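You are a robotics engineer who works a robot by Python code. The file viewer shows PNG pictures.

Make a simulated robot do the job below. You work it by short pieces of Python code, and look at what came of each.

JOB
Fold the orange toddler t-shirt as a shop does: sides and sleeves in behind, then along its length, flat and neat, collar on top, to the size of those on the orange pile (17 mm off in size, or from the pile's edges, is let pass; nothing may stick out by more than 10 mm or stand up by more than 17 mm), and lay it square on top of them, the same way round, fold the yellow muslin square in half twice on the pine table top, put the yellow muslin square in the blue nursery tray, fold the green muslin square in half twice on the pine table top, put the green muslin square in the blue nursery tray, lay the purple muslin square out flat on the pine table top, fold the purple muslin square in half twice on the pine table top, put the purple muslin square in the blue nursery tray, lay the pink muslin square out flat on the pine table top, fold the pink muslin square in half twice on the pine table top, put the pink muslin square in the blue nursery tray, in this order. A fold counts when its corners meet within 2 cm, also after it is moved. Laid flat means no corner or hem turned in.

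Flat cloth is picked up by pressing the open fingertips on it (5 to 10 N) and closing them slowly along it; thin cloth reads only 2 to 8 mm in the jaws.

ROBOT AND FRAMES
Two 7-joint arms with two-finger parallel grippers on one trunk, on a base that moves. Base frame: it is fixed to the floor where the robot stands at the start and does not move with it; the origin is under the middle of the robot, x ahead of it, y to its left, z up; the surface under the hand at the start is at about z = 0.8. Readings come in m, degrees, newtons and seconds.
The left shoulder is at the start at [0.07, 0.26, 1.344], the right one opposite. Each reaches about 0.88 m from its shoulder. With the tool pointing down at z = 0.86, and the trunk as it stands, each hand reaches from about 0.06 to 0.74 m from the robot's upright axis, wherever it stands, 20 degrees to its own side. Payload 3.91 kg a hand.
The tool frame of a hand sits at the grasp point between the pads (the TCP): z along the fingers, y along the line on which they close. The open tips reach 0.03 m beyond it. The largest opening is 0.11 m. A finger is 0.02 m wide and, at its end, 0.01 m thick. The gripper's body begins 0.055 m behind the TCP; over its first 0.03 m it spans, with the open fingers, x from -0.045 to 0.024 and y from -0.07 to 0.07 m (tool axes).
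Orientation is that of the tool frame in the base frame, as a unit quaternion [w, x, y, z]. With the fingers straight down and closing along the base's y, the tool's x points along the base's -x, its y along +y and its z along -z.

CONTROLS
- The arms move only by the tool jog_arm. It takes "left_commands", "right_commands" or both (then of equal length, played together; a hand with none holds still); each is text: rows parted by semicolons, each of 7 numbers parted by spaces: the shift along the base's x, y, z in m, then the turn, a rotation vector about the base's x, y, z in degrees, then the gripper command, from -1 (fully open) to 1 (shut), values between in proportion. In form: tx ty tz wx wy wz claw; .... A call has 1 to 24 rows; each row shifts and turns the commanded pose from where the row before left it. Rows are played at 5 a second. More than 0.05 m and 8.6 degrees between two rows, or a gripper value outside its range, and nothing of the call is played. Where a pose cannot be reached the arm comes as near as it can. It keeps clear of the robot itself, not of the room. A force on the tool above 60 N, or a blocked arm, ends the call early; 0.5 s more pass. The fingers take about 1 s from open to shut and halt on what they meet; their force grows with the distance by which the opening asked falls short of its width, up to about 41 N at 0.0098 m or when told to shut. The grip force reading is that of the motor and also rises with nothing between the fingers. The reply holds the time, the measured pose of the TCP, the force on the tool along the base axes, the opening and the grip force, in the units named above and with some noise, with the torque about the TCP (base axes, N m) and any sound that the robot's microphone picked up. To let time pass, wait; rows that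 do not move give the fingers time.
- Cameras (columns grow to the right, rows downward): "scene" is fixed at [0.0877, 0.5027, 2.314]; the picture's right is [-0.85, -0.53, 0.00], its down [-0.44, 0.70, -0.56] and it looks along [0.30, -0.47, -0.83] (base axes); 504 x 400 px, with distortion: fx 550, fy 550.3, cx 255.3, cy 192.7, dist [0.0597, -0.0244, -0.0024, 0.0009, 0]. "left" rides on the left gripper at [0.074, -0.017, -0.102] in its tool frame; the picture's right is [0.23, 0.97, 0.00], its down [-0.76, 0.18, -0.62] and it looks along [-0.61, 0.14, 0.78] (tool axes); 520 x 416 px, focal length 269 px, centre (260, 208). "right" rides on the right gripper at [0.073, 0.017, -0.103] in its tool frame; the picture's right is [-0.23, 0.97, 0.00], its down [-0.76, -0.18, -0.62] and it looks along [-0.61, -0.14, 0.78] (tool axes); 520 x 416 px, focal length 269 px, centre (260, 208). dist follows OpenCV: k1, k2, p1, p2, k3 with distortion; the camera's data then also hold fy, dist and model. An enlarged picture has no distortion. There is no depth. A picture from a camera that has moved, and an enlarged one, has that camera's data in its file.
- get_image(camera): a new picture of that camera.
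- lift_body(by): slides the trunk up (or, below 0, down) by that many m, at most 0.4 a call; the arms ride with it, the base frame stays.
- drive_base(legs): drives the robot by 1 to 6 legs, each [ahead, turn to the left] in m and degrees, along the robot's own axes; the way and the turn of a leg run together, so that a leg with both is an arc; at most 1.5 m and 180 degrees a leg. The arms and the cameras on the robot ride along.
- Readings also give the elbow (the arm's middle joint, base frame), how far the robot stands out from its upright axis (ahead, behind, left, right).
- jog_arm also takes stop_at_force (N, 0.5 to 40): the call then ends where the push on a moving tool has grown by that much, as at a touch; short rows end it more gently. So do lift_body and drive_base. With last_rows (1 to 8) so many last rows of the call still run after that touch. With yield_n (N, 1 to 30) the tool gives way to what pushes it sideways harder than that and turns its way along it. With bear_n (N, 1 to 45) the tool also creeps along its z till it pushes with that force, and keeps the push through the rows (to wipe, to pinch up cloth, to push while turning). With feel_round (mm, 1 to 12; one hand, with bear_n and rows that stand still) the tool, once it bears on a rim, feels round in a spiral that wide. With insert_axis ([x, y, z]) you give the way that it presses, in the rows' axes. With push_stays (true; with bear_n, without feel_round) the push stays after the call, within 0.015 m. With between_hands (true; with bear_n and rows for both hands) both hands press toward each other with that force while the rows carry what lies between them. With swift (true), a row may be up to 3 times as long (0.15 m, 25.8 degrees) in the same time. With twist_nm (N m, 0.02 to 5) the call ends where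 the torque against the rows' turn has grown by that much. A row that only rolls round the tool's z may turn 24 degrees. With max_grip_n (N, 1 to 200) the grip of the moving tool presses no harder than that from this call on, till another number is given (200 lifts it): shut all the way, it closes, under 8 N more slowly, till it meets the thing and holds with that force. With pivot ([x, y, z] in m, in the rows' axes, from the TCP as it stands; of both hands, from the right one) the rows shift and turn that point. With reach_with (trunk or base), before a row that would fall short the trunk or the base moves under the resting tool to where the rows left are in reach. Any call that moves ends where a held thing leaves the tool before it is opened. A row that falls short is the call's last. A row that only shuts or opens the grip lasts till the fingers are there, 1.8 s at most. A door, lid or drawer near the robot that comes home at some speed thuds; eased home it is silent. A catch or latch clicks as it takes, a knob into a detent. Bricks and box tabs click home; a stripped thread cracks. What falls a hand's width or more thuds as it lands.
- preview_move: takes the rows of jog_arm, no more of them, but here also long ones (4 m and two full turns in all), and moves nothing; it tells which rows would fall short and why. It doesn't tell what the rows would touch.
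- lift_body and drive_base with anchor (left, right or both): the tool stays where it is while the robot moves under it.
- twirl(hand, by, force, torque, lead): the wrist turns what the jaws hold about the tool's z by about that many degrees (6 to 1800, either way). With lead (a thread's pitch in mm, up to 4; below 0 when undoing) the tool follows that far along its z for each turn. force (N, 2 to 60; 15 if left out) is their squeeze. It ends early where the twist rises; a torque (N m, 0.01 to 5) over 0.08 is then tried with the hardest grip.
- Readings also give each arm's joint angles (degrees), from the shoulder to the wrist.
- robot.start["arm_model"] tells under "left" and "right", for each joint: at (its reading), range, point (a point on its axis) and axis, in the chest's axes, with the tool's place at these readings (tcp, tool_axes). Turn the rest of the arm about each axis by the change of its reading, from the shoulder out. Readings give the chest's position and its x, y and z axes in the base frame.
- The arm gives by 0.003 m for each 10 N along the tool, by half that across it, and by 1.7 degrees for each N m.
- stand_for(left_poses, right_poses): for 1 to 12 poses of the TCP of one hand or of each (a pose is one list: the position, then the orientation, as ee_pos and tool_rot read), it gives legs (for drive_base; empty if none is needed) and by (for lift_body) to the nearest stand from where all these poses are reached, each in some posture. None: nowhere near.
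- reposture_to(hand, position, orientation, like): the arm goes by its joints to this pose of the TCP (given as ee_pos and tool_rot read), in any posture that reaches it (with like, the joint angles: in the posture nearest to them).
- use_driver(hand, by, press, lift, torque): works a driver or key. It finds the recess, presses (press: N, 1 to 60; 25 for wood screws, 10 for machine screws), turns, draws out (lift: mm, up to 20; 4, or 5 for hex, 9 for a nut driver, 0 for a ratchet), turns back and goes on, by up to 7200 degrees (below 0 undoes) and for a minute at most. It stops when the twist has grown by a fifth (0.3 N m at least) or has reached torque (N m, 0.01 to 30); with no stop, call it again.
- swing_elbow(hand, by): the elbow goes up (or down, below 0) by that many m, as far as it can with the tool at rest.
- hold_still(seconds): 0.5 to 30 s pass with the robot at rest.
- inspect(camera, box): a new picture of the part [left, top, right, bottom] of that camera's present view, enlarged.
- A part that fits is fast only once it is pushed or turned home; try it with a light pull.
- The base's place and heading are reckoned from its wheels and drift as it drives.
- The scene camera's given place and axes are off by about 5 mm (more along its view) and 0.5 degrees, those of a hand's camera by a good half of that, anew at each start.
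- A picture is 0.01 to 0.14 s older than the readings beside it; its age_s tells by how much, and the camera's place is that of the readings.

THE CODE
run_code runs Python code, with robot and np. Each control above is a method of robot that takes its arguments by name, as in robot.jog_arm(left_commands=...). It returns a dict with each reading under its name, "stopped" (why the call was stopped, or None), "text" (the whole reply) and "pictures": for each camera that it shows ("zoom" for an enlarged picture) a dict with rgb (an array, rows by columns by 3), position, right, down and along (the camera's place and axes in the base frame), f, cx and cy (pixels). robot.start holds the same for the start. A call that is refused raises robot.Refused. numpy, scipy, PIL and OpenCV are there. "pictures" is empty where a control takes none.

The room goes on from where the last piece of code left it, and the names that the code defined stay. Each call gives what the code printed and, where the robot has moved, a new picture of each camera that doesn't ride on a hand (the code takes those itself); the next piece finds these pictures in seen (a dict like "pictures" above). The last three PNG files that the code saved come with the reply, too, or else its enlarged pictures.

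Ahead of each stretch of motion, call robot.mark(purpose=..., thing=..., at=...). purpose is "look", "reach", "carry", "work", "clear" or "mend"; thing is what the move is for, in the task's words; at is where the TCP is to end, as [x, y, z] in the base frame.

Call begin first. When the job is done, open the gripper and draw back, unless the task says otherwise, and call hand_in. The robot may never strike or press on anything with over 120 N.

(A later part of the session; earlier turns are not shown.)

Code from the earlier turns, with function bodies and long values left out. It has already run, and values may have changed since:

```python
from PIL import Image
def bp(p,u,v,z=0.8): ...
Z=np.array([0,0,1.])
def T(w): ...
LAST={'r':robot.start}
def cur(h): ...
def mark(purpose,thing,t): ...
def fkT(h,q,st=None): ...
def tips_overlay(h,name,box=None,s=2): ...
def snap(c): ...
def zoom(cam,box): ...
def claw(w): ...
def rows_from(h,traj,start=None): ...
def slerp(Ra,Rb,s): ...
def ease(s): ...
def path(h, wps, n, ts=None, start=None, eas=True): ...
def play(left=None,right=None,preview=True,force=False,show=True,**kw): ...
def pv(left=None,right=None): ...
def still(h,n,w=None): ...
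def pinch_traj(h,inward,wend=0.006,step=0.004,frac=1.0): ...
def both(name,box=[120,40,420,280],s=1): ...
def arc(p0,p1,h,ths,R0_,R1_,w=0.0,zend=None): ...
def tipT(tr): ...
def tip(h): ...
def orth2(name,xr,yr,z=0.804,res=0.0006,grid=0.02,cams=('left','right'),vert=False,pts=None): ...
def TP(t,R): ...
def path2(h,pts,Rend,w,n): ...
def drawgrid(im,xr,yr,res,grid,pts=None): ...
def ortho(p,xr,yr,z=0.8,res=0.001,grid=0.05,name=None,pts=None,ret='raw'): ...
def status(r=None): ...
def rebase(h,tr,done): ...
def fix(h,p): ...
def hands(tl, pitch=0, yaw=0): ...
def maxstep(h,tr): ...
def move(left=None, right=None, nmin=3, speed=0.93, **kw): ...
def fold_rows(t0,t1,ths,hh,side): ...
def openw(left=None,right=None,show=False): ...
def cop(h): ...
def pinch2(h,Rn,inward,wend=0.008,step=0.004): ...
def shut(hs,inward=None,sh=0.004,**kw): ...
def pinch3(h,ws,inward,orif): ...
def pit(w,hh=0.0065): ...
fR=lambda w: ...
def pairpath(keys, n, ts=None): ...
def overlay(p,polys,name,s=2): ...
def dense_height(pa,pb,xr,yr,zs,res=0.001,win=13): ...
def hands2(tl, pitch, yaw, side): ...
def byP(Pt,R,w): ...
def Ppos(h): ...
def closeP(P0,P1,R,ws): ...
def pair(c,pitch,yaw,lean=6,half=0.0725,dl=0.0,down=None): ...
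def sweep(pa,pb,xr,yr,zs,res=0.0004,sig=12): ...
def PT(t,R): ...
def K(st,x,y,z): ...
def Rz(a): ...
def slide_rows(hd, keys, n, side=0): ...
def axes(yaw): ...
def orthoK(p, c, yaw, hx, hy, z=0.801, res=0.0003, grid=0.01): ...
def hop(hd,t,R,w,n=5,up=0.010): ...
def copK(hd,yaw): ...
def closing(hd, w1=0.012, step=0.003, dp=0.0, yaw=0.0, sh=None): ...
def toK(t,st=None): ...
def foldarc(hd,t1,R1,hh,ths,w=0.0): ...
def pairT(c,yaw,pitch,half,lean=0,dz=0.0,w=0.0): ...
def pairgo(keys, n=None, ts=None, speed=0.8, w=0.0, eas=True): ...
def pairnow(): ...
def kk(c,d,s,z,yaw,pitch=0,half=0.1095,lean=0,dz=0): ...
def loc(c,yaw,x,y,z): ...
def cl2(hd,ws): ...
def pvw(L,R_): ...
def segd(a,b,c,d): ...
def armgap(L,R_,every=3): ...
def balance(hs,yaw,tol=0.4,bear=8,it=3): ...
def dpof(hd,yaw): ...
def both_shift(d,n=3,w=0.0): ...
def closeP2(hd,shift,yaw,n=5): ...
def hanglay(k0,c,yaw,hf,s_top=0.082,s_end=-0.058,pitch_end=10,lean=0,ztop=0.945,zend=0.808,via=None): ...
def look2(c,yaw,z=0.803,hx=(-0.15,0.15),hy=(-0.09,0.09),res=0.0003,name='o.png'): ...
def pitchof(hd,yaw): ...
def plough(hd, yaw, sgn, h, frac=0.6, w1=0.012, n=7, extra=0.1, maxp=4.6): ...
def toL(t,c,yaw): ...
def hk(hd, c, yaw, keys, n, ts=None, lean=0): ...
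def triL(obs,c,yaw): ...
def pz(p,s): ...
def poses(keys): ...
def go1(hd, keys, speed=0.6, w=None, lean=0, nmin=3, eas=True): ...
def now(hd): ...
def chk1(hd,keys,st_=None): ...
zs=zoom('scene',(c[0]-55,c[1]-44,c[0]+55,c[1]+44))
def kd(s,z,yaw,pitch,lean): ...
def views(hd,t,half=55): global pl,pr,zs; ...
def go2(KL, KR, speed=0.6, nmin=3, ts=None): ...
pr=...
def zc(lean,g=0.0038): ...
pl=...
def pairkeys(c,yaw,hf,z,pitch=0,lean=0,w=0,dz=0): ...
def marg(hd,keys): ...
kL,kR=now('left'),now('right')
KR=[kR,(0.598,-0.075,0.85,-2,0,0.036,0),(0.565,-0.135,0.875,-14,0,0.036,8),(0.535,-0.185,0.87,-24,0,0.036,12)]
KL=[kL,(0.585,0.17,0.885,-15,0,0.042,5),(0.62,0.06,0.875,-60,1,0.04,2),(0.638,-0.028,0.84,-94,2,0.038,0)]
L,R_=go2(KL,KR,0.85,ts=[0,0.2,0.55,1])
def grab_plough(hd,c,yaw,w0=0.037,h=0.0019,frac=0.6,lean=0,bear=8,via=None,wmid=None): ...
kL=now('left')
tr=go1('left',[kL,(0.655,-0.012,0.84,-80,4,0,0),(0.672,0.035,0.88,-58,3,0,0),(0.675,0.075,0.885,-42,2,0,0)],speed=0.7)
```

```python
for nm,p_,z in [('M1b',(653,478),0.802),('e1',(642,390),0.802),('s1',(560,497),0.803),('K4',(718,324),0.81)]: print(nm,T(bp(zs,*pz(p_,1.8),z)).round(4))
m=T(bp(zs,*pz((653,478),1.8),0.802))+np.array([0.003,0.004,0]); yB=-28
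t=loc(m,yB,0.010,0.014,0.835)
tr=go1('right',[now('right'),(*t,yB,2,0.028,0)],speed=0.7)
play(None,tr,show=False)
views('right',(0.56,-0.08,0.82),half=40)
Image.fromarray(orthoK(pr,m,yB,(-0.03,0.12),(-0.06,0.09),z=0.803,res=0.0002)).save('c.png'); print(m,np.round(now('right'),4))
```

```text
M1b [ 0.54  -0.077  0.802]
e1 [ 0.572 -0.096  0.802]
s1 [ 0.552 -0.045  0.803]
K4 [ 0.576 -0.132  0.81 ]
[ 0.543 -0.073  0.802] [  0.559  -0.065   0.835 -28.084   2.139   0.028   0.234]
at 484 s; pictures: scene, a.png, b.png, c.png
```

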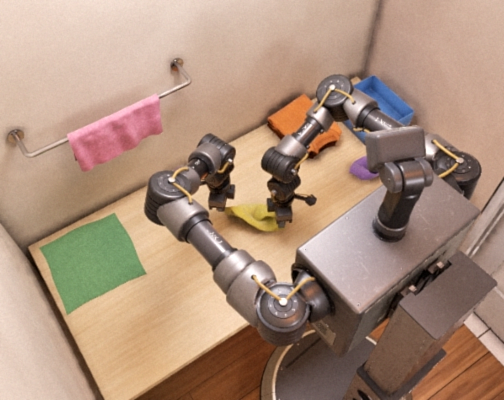

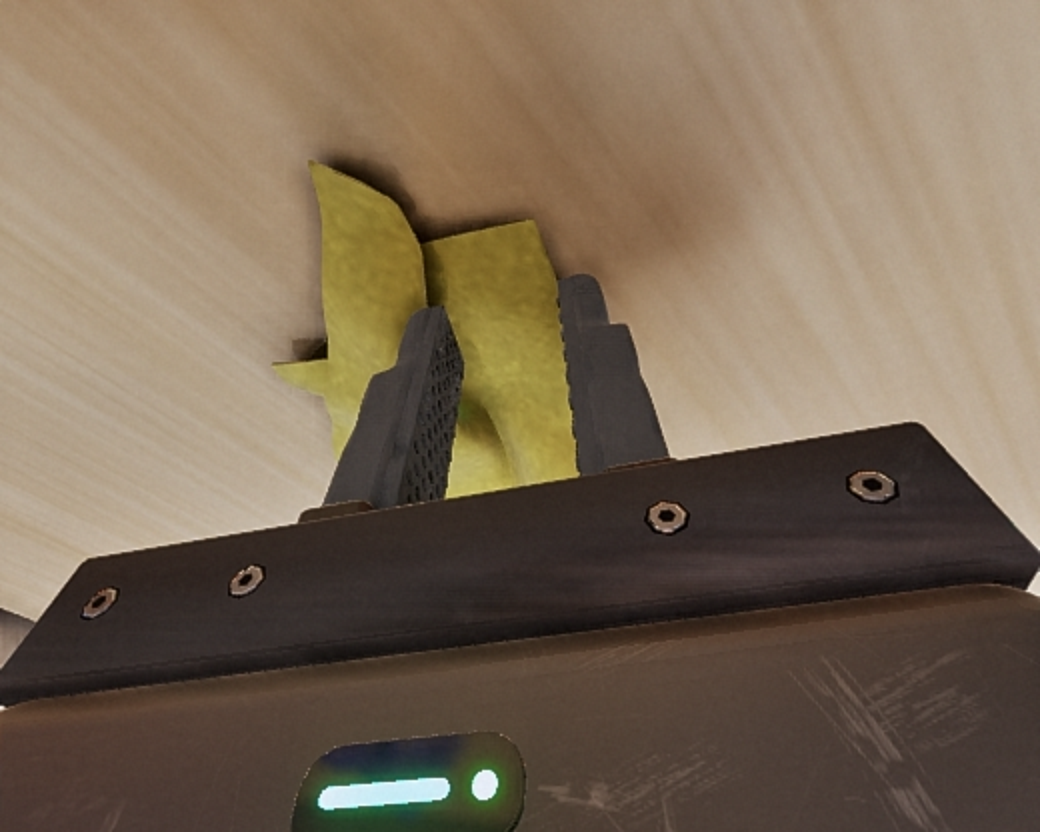

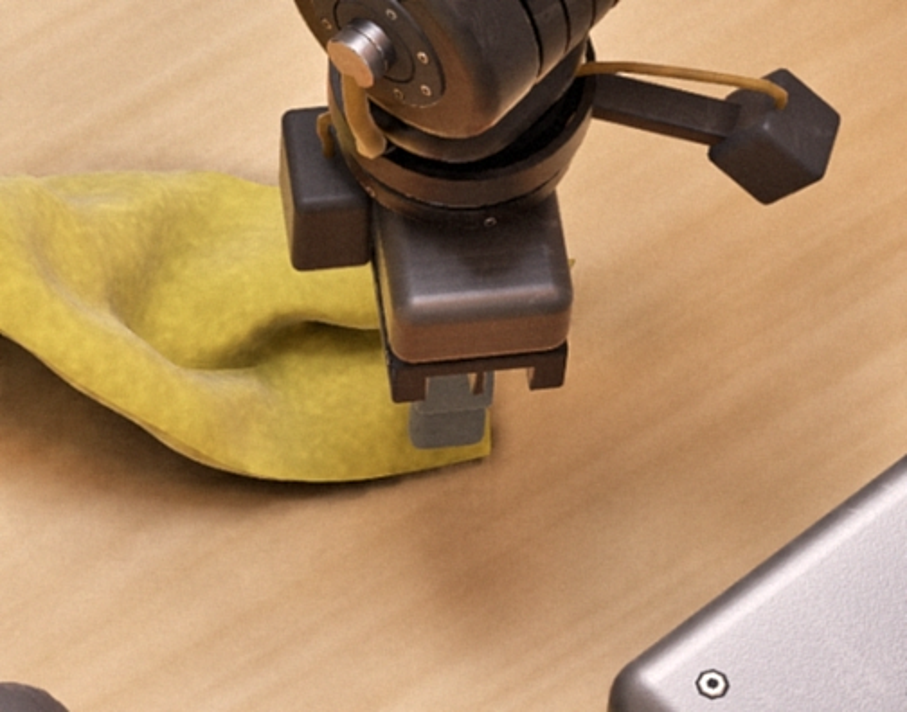

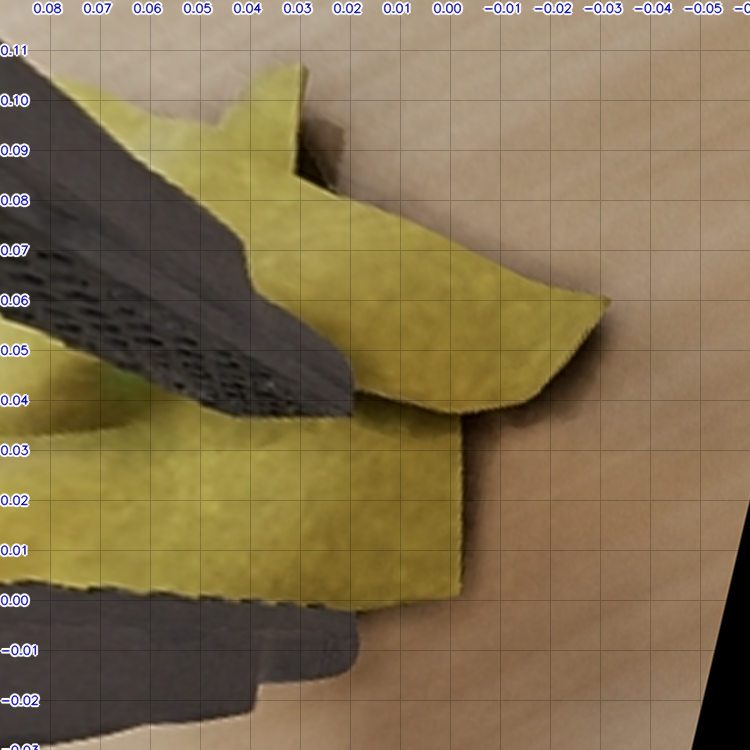

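```python
c_=loc(m,yB,0.012,0.0125,0)
via=[(*loc(m,yB,0.008,0.0125,0.818),yB,2.3,0.028,0),(*loc(m,yB,0.008,0.0125,0.809),yB,2.3,0.028,0)]
tr=go1('right',[now('right')]+via,speed=0.5); R=hands2(0,2.3,yB,1)
tr+=[(TP(loc(m,yB,0.010,0.0125,0.807),R),R,0.032),(TP(loc(m,yB,0.012,0.0125,0.805),R),R,0.036)]
play(None,tr,show=False); play(None,still('right',3),bear_n=8,show=False)
print('down',np.round(now('right'),4),T(LAST['r']['right_ft_force']).round(1),copK('right',yB))
play(None,plough('right',yB,+1,0.0019,frac=0.6,w1=0.021,n=4,extra=0.0),bear_n=8,show=False)
print(copK('right',yB),LAST['r']['right_grip_width'])
pr=snap('right'); Image.fromarray(pr['rgb']).resize((1040,832),Image.BICUBIC).save('a.png')
```

```text
down [  0.56   -0.068   0.802 -27.829   2.249   0.036   0.192] [0.4 0.3 9.9] [ 0.018 -0.002]
[ 0.014 -0.009] 0.0211
at 488 s; pictures: scene, a.png
```

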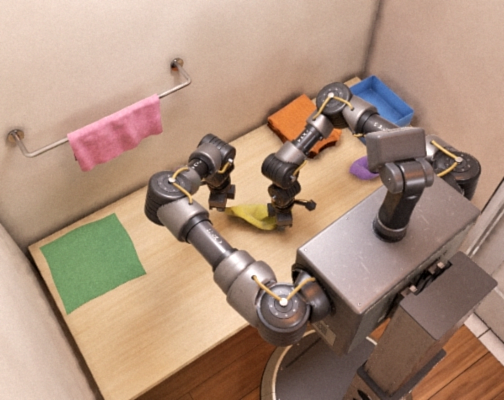

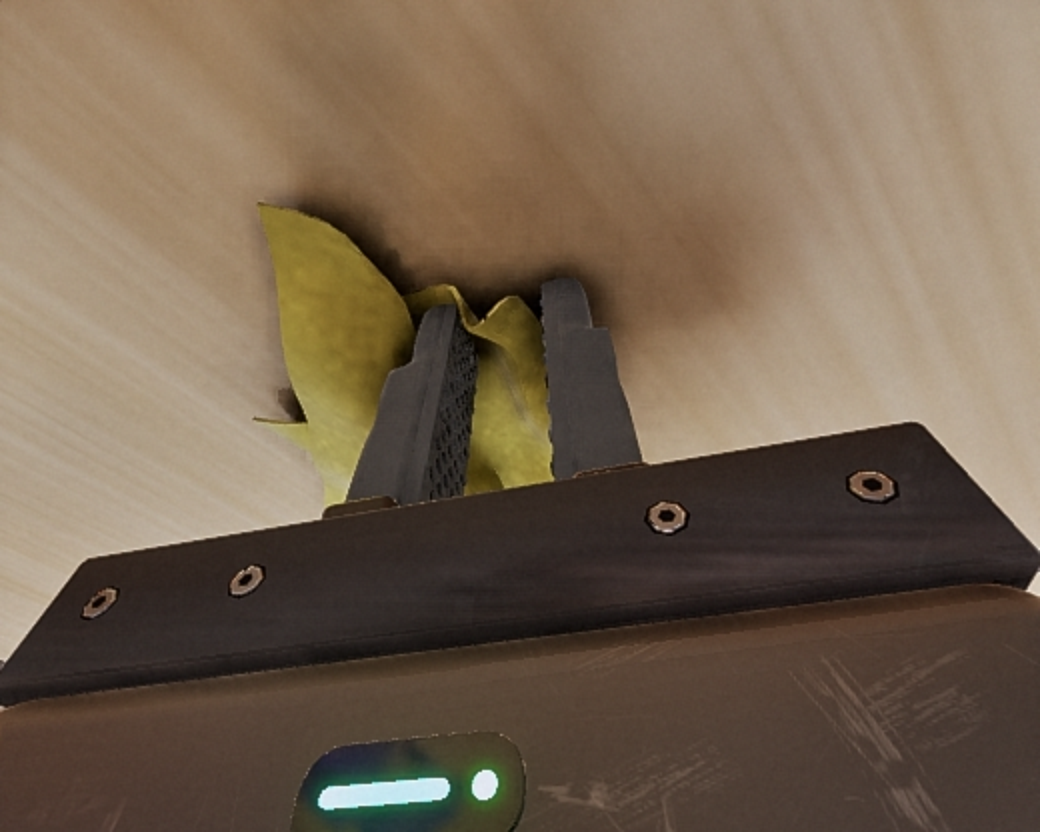

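```python
tr=plough('right',yB,+1,0.0019,frac=0.6,w1=0.011,n=3,extra=0.0); p,R,_=tr[-1]
play(None,tr+[(p+axes(yB)[0]*0.001,R,0.0)],bear_n=7,show=False)
r=LAST['r']; print(r['right_grip_width'],r['right_gripper_force'])
if r['right_grip_width']>0.002:
    c2=np.array([0.655,-0.015,0]); y1=-44; a,b=axes(y1)
    kL,kR=now('left'),now('right')
    m1=pairkeys(c2+0.0*a-0.01*b,y1,0.102,0.89,5); m2=pairkeys(c2+0.07*a,y1,0.107,0.935,0)
    KL=[kL,(*m1[0][:2],0.91,y1,3,0,0),m2[0]]; KR=[kR,(*m1[1][:2],0.875,-36,3,0,0),m2[1]]
    L,R_=go2(KL,KR,0.55); print(len(L),[round(float(np.linalg.norm((x[0]+0.03*x[1][:,2])-(y[0]+0.03*y[1][:,2]))),3) for x,y in zip(L,R_)])
    if play(L,R_):
        views('left',(*(c2+0.07*a)[:2],0.87),half=55)
        pr=snap('right'); Image.fromarray(pr['rgb']).resize((1040,832),Image.BICUBIC).save('c.png')
```

```text
0.004 7.3
8 [0.199, 0.2, 0.203, 0.208, 0.212, 0.214, 0.214, 0.214]
t=495.6 stance [ 0.133 -0.04   4.701  1.273]
  l p [0.781 0.013 0.966] z [ 0.    0.01 -1.  ] x [0.69 0.72 0.  ] w 0.0030 g 5.8 F [ 0.7  0.3 -0.6] q [  91  -23 -141   23  -65   46    9] elb [0.53 0.09 1.25]
  r p [ 0.632 -0.142  0.963] z [-0.   -0.01 -1.  ] x [-0.7  -0.72  0.01] w 0.0025 g 40.8 F [-0.1  0.3 -0.6] q [  98   19 -112  105  -70    2  134] elb [ 0.6  -0.36  1.31]
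at 497 s; pictures: scene, a.png, b.png, c.png
```

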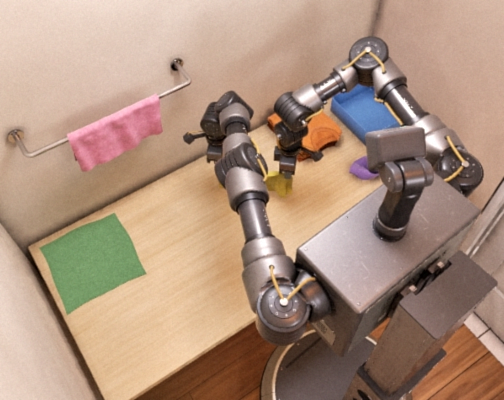

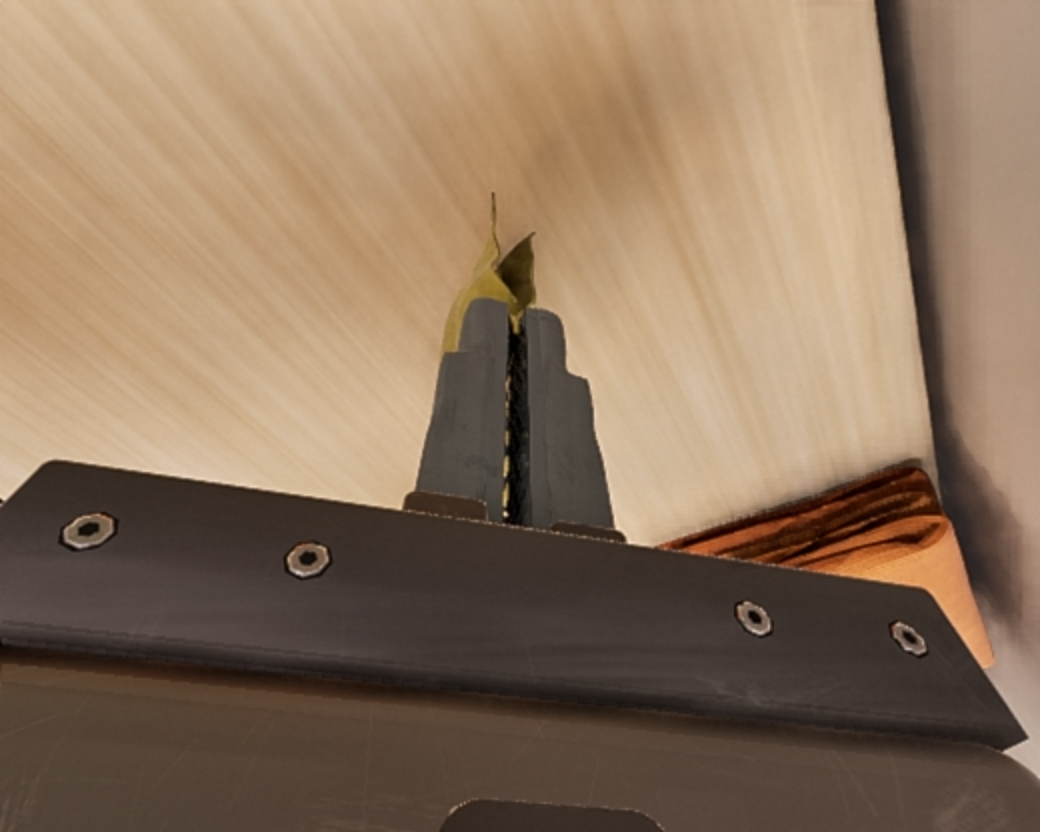

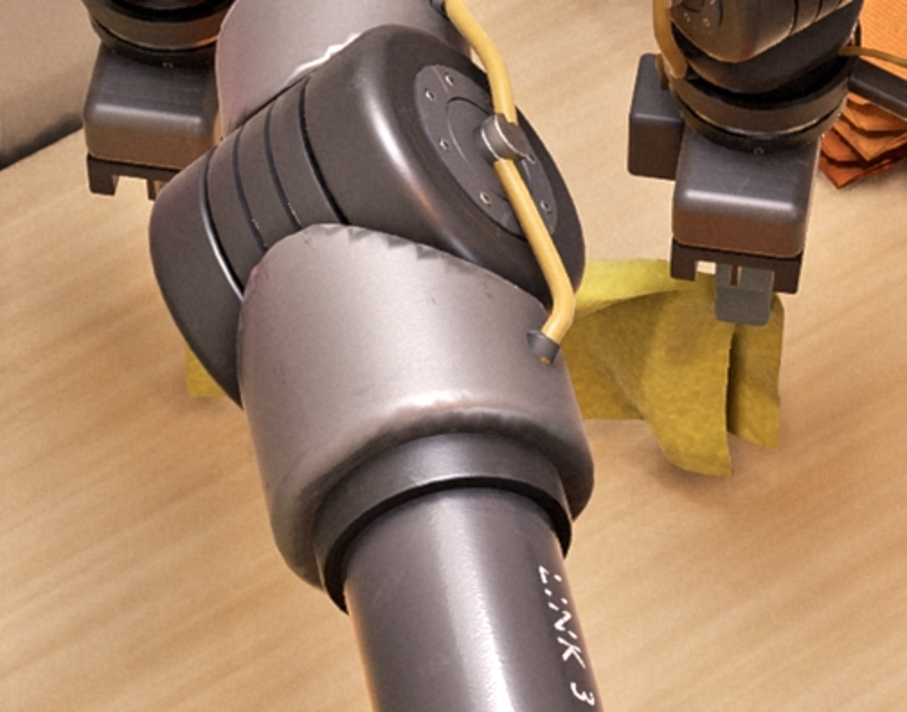

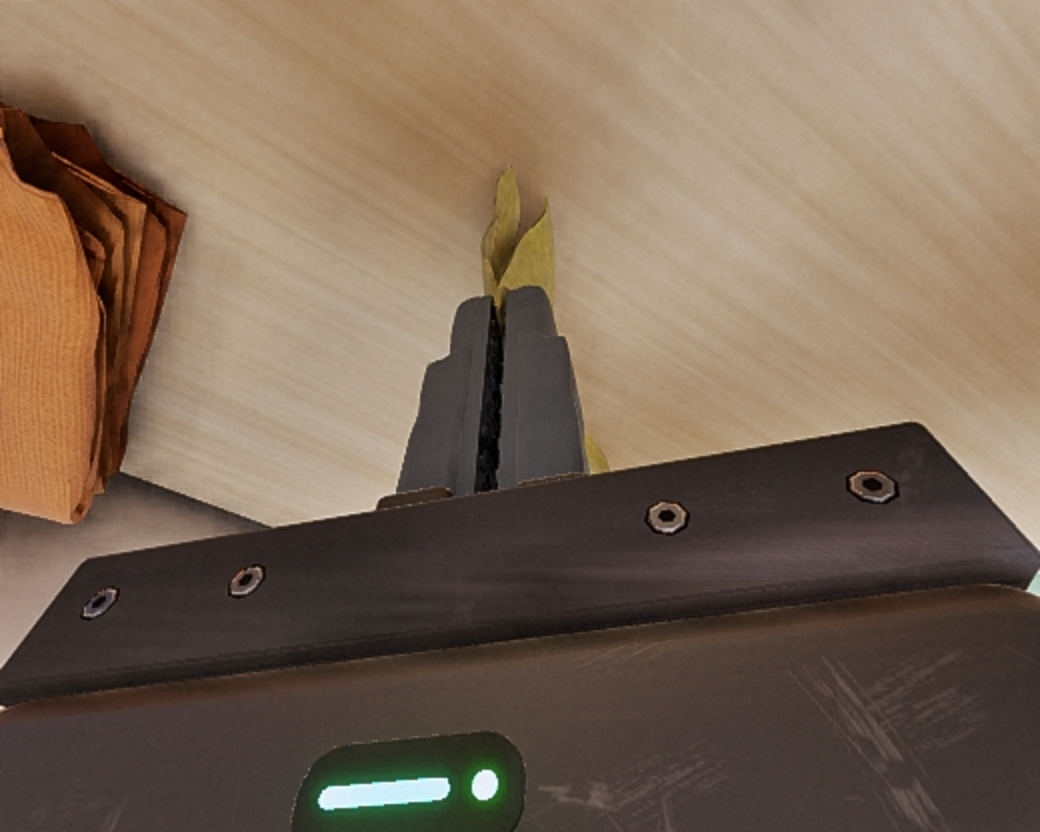

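```python
ct=c2+0.07*a
for nm,o in [('R near',[(pr,*pz((548,198),2)),(zs,*pz((730,474),1.8))]),('R far',[(pr,*pz((511,166),2)),(zs,*pz((779,445),1.8))]),('L near',[(pl,*pz((493,192),2)),(zs,*pz((187,396),1.8))])]:
    print(nm,triL(o,ct,y1))
for z in (0.82,0.83,0.84): print(z,'L far',toL(T(bp(pl,*pz((533,233),2),z)),ct,y1))
print(toL(tip('left'),ct,y1),toL(tip('right'),ct,y1))
zl=zoom('left',(205,80,305,160)); Image.fromarray(zl['rgb']).resize((1040,832),Image.BICUBIC).save('a.png')
zr=zoom('right',(205,72,305,152)); Image.fromarray(zr['rgb']).resize((1040,832),Image.BICUBIC).save('b.png')
```

```text
R near (array([-0.013, -0.111,  0.835]), [0.001, 0.001])
R far (array([-0.002, -0.128,  0.844]), [0.0012, 0.0012])
L near (array([-0.009,  0.112,  0.826]), [0.0018, 0.0018])
0.82 L far [0.011 0.099 0.82 ]
0.83 L far [0.011 0.102 0.83 ]
0.84 L far [0.009 0.105 0.84 ]
[0.001 0.107 0.936] [ 0.002 -0.107  0.933]
at 497 s; pictures: a.png, b.png
```

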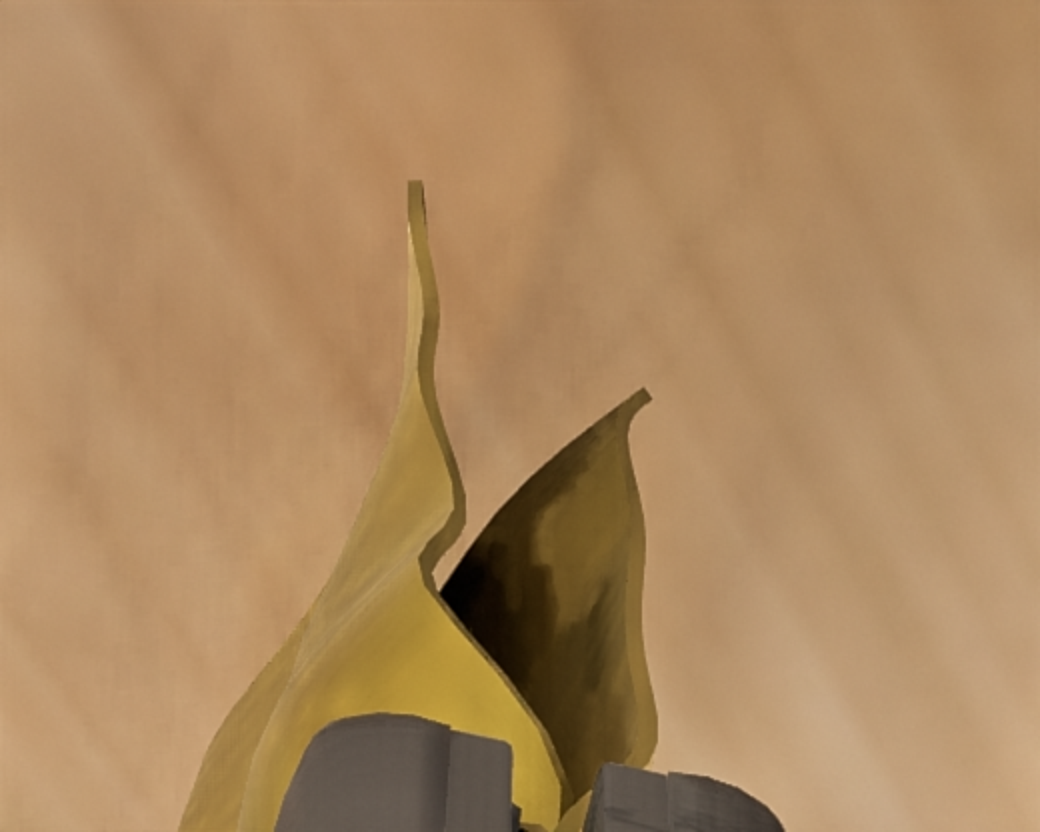

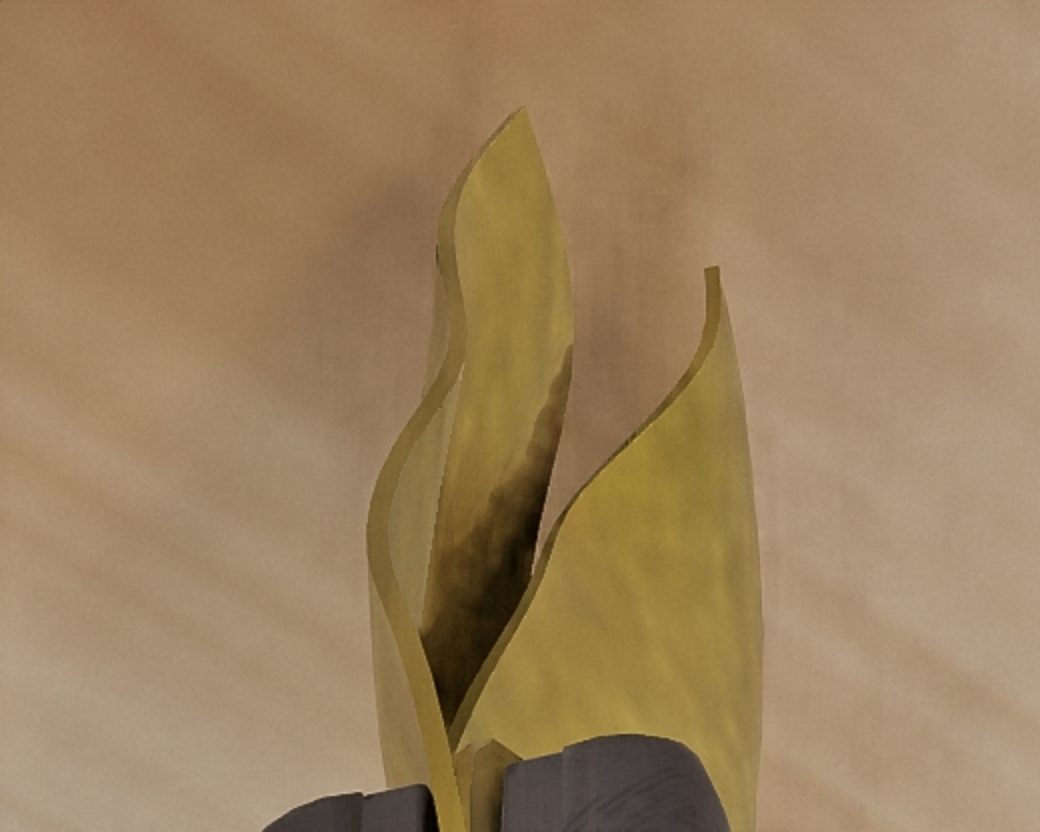

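```python
hf=0.1105
m2=pairkeys(c2+0.088*a,y1,hf,0.925,22,-4)
L,R_=go2([now('left'),m2[0]],[now('right'),m2[1]],0.6); armgap(L,R_,5)
if play(L,R_):
    views('left',(*(c2+0.07*a)[:2],0.87),half=55)
    pr=snap('right'); Image.fromarray(pr['rgb']).resize((1040,832),Image.BICUBIC).save('c.png')
```

```text
0 wrist 0.210 fore 0.199 [  93.  -18. -131.   33.  -64.   35.   11.] [  99.   17. -114.  105.  -70.    1.  136.]
5 wrist 0.190 fore 0.190 [ 85.   3. -97.  64. -60.  -9.  11.] [ 102.    2. -125.  106.  -75.   -5.  151.]
t=498.9 stance [ 0.133 -0.04   4.695  1.272]
  l p [0.786 0.009 0.951] z [ 0.32 -0.21 -0.92] x [0.67 0.74 0.06] w 0.0030 g 4.9 F [ 0.5  0.  -0.4] q [  89    3 -106   66  -55   -4   16] elb [0.56 0.24 1.26]
  r p [ 0.635 -0.146  0.953] z [ 0.22 -0.3  -0.93] x [-0.72 -0.7   0.06] w 0.0025 g 40.8 F [ 0.3  0.5 -0.5] q [ 103    2 -126  106  -74   -4  151] elb [ 0.59 -0.25  1.34]
at 499 s; pictures: scene, a.png, b.png, c.png
```

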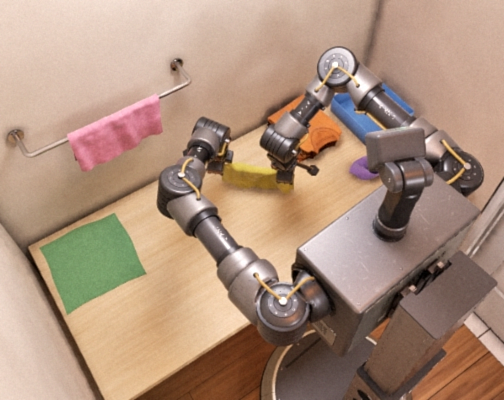

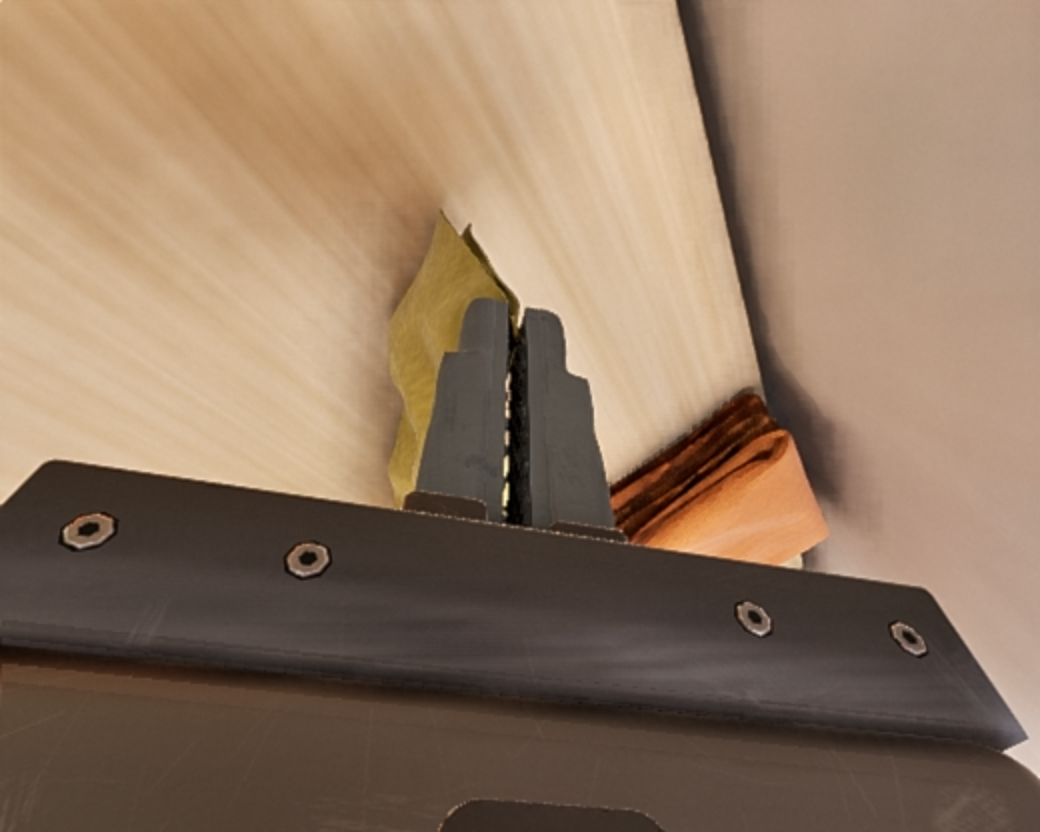

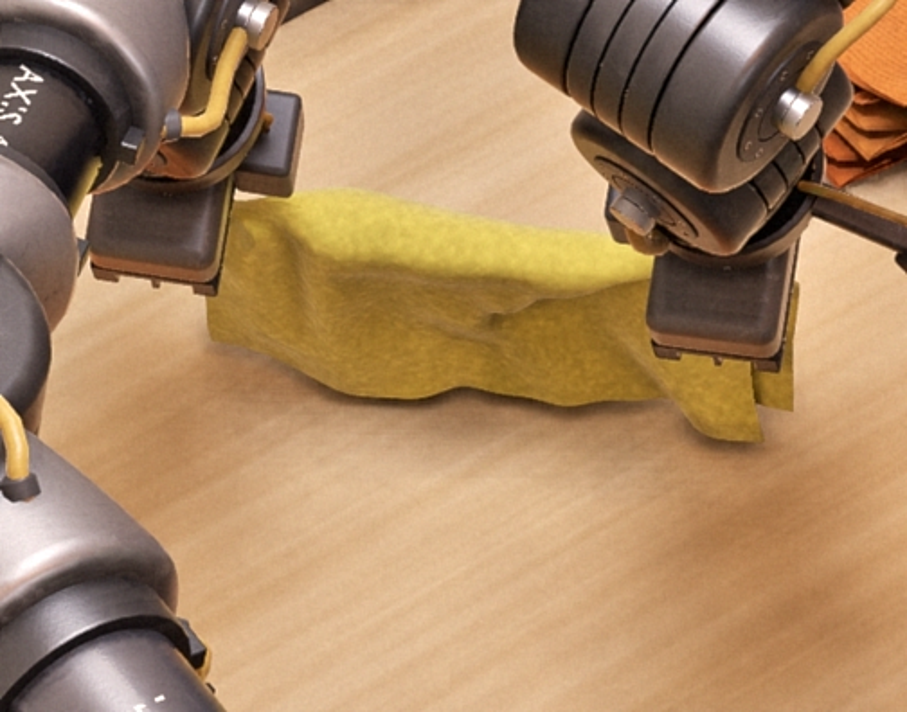

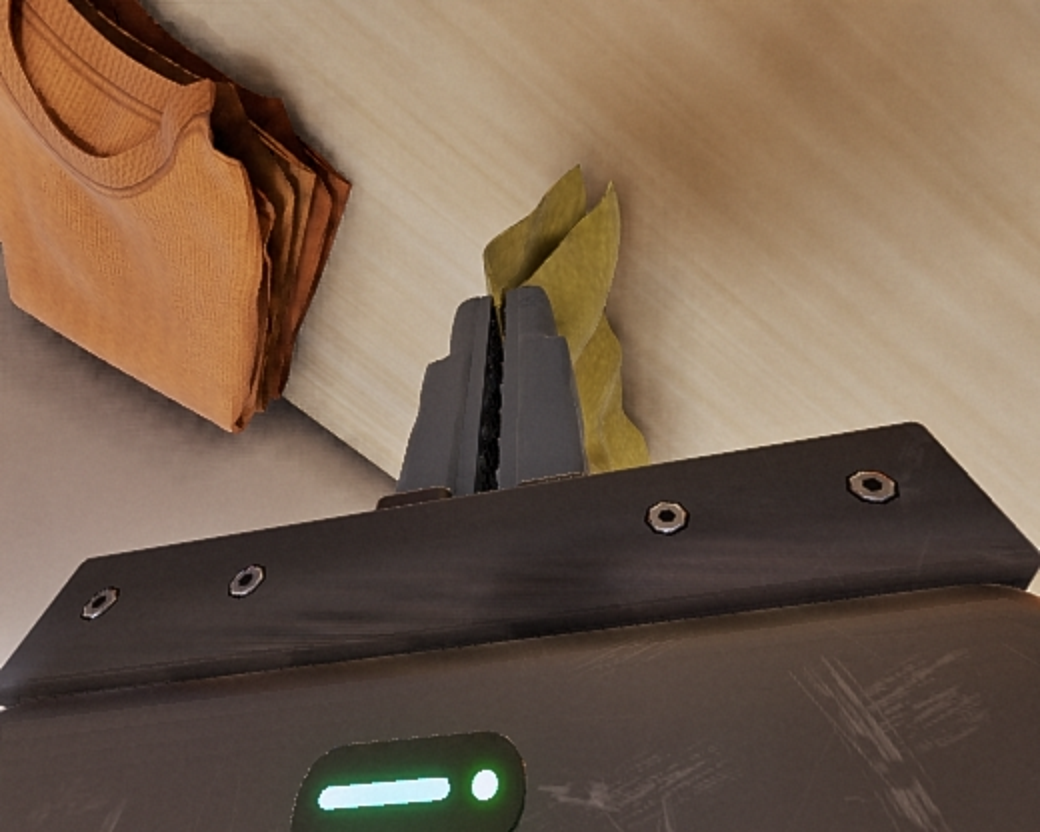

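```python
prof=[(0.064,0.908,22,-4,0),(0.03,0.887,21,-3,0),(-0.008,0.853,18,-2,1),(-0.035,0.824,14,-1,2),(-0.05,0.808,10,0,3)]
KL=[now('left')]; KR=[now('right')]
for s,z,p,ln,fan in prof:
    l_,r_=pairkeys(c2+s*a,y1,hf,z,p,ln); l_=list(l_); r_=list(r_); l_[3]+=fan; r_[3]-=fan; KL.append(l_); KR.append(r_)
L,R_=go2(KL,KR,0.5); print(len(L))
if play(L,R_):
    views('left',(*c2[:2],0.82),half=55)
    pr=snap('right'); Image.fromarray(pr['rgb']).resize((1040,832),Image.BICUBIC).save('c.png')
```

```text
10
t=501.8 stance [ 0.133 -0.04   4.701  1.272]
  l p [0.692 0.103 0.838] z [ 0.13 -0.11 -0.99] x [0.66 0.75 0.  ] w 0.0030 g 5.6 F [ 0.7  0.2 -0.3] q [  80   13 -110   78  -57   -9   18] elb [0.54 0.31 1.2 ]
  r p [ 0.539 -0.056  0.837] z [ 0.12 -0.13 -0.98] x [-0.73 -0.68  0.  ] w 0.0025 g 40.7 F [ 0.5  0.2 -0.6] q [  86   -6 -124  102  -68  -15  160] elb [ 0.59 -0.2   1.23]
at 502 s; pictures: scene, a.png, b.png, c.png
```

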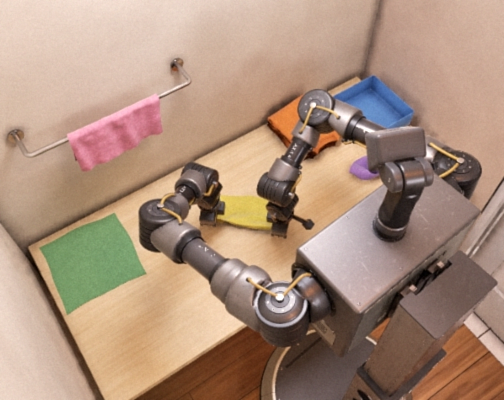

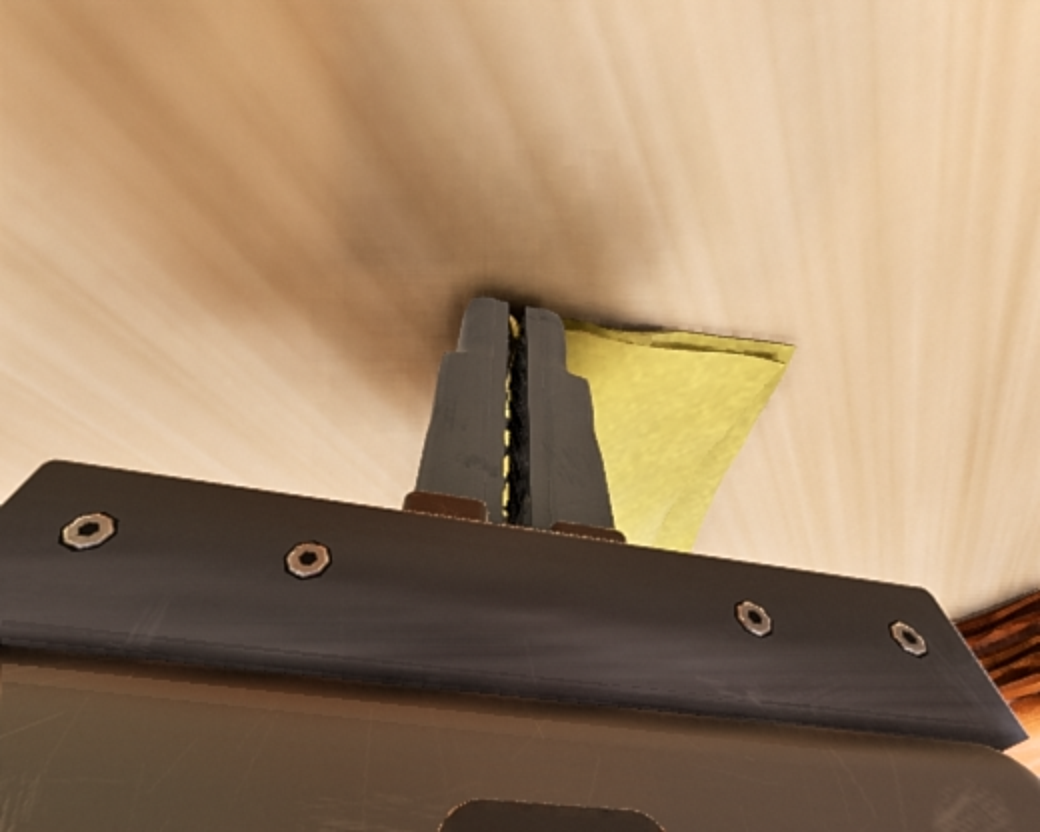

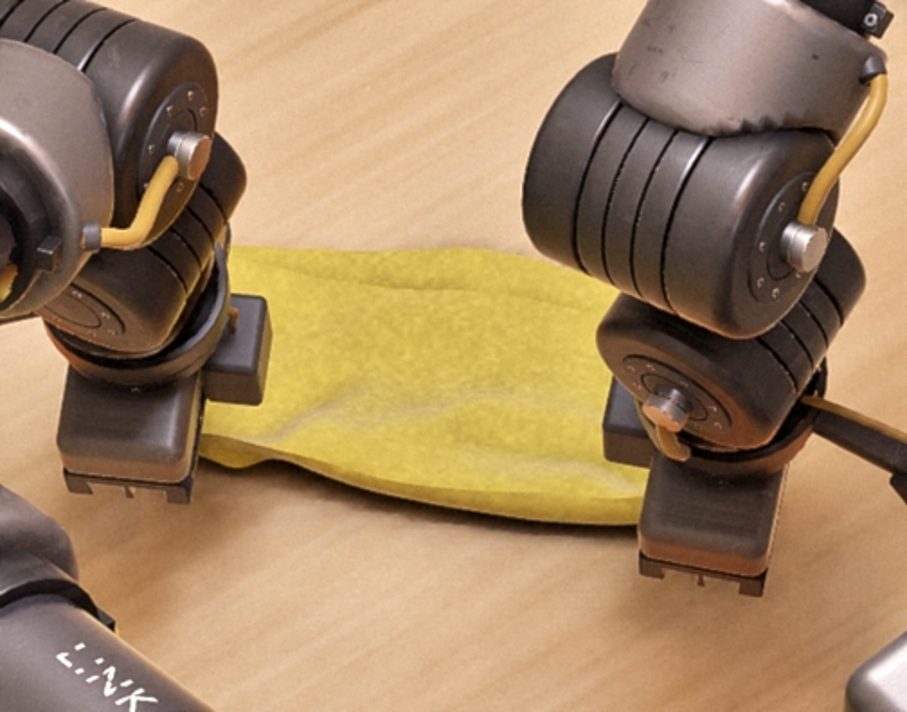

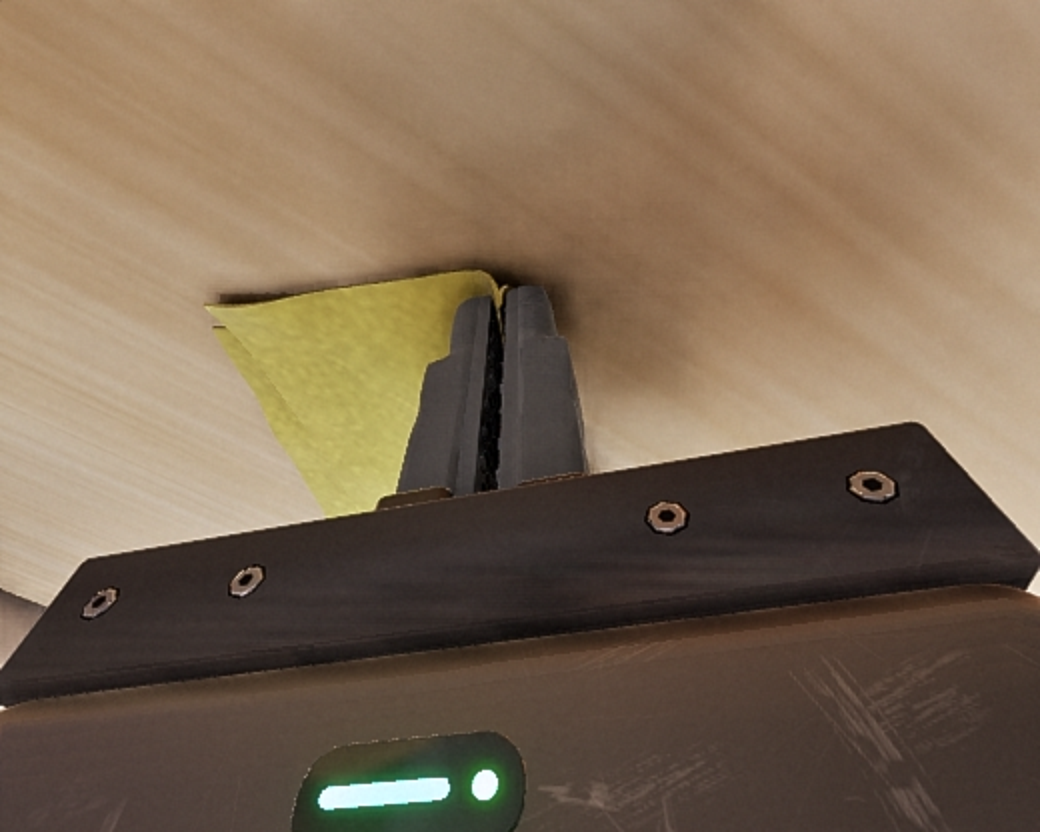

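```python
def letgo(hds,yaws,w1=0.03,back=0.011,up=0.002):
    tr={}
    for hd,yw in zip(hds,yaws):
        R=cur(hd)[1]; t=tip(hd); a_=axes(yw)[0]
        tr[hd]=[(TP(t-a_*back*s+Z*up*s,R),R,w1*s) for s in (0.35,0.7,1.0)]
    return play(tr.get('left'),tr.get('right'),show=False)
letgo(['left','right'],[y1,y1],0.032,0.012)
kL,kR=now('left'),now('right'); y2=y1+90; a2,b2=axes(y2)
pL=c2+0.045*b2; pR=c2-0.13*b2
KL=[kL,(kL[0]-0.004,kL[1]+0.004,0.835,y1+3,6,0.036,0),(*(pL+0.05*a2+0.01*b2)[:2],0.865,y1+45,2,0.044,0),(*pL[:2],0.868,y2,0,0.046,0)]
KR=[kR,(kR[0]-0.004,kR[1]+0.004,0.835,y1+3,6,0.036,0),(*(pR-0.06*a2+0.02*b2)[:2],0.865,y1+45,2,0.044,5),(*pR[:2],0.868,y2,0,0.046,12)]
L,R_=go2(KL,KR,0.9,ts=[0,0.15,0.58,1]); print(len(L)); armgap(L,R_,4)
mark('reach','yellow muslin square',TP((*pL[:2],0.803),hands2(0,0,y2,0)))
if play(L,R_):
    views('left',(*c2[:2],0.82),half=55)
    pr=snap('right')
    Image.fromarray(np.hstack([orthoK(p_,c2,y2,(-0.15,0.15),(-0.09,0.09),z=0.803,res=0.0003) for p_ in (pl,pr)])).save('c.png')
```

```text
22
0 wrist 0.218 fore 0.218 [  78.   16. -105.   80.  -62.  -11.   17.] [  82.   -5. -117.  103.  -75.  -17.  160.]
4 wrist 0.221 fore 0.221 [  82.   14. -106.   81.  -66.   -7.   21.] [  85.   -2. -115.  107.  -72.  -15.  153.]
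8 wrist 0.202 fore 0.202 [  86.   10. -109.   84.  -67.   -4.   46.] [  88.   12. -113.  103.  -67.  -11.  116.]
12 wrist 0.217 fore 0.217 [  88.    4. -112.   85.  -68.   -2.   81.] [  87.   19. -108.   85.  -65.   -1.   65.]
16 wrist 0.225 fore 0.225 [  88.    1. -111.   85.  -69.   -0.  107.] [  86.   15. -109.   68.  -65.   11.   32.]
20 wrist 0.222 fore 0.221 [  88.    0. -110.   85.  -70.   -1.  125.] [  86.    8. -112.   54.  -67.   22.   11.]
21 wrist 0.221 fore 0.219 [  88.   -0. -110.   85.  -70.   -1.  127.] [  86.    6. -113.   52.  -67.   23.    8.]
t=507.8 stance [ 0.133 -0.04   4.701  1.272]
  l p [0.623 0.017 0.898] z [ 0. -0. -1.] x [-0.72  0.69 -0.  ] w 0.0448 g 0.1 F [ 0.8  0.1 -0.4] q [  87    0 -108   85  -71   -2  126] elb [0.56 0.23 1.24]
  r p [ 0.753 -0.11   0.897] z [-0.15  0.14 -0.98] x [ 0.7  -0.68 -0.21] w 0.0454 g 0.0 F [-0.1  0.3 -0.4] q [  92    5 -129   59  -52   32   20] elb [ 0.6  -0.27  1.26]
at 508 s; pictures: scene, a.png, b.png, c.png
```

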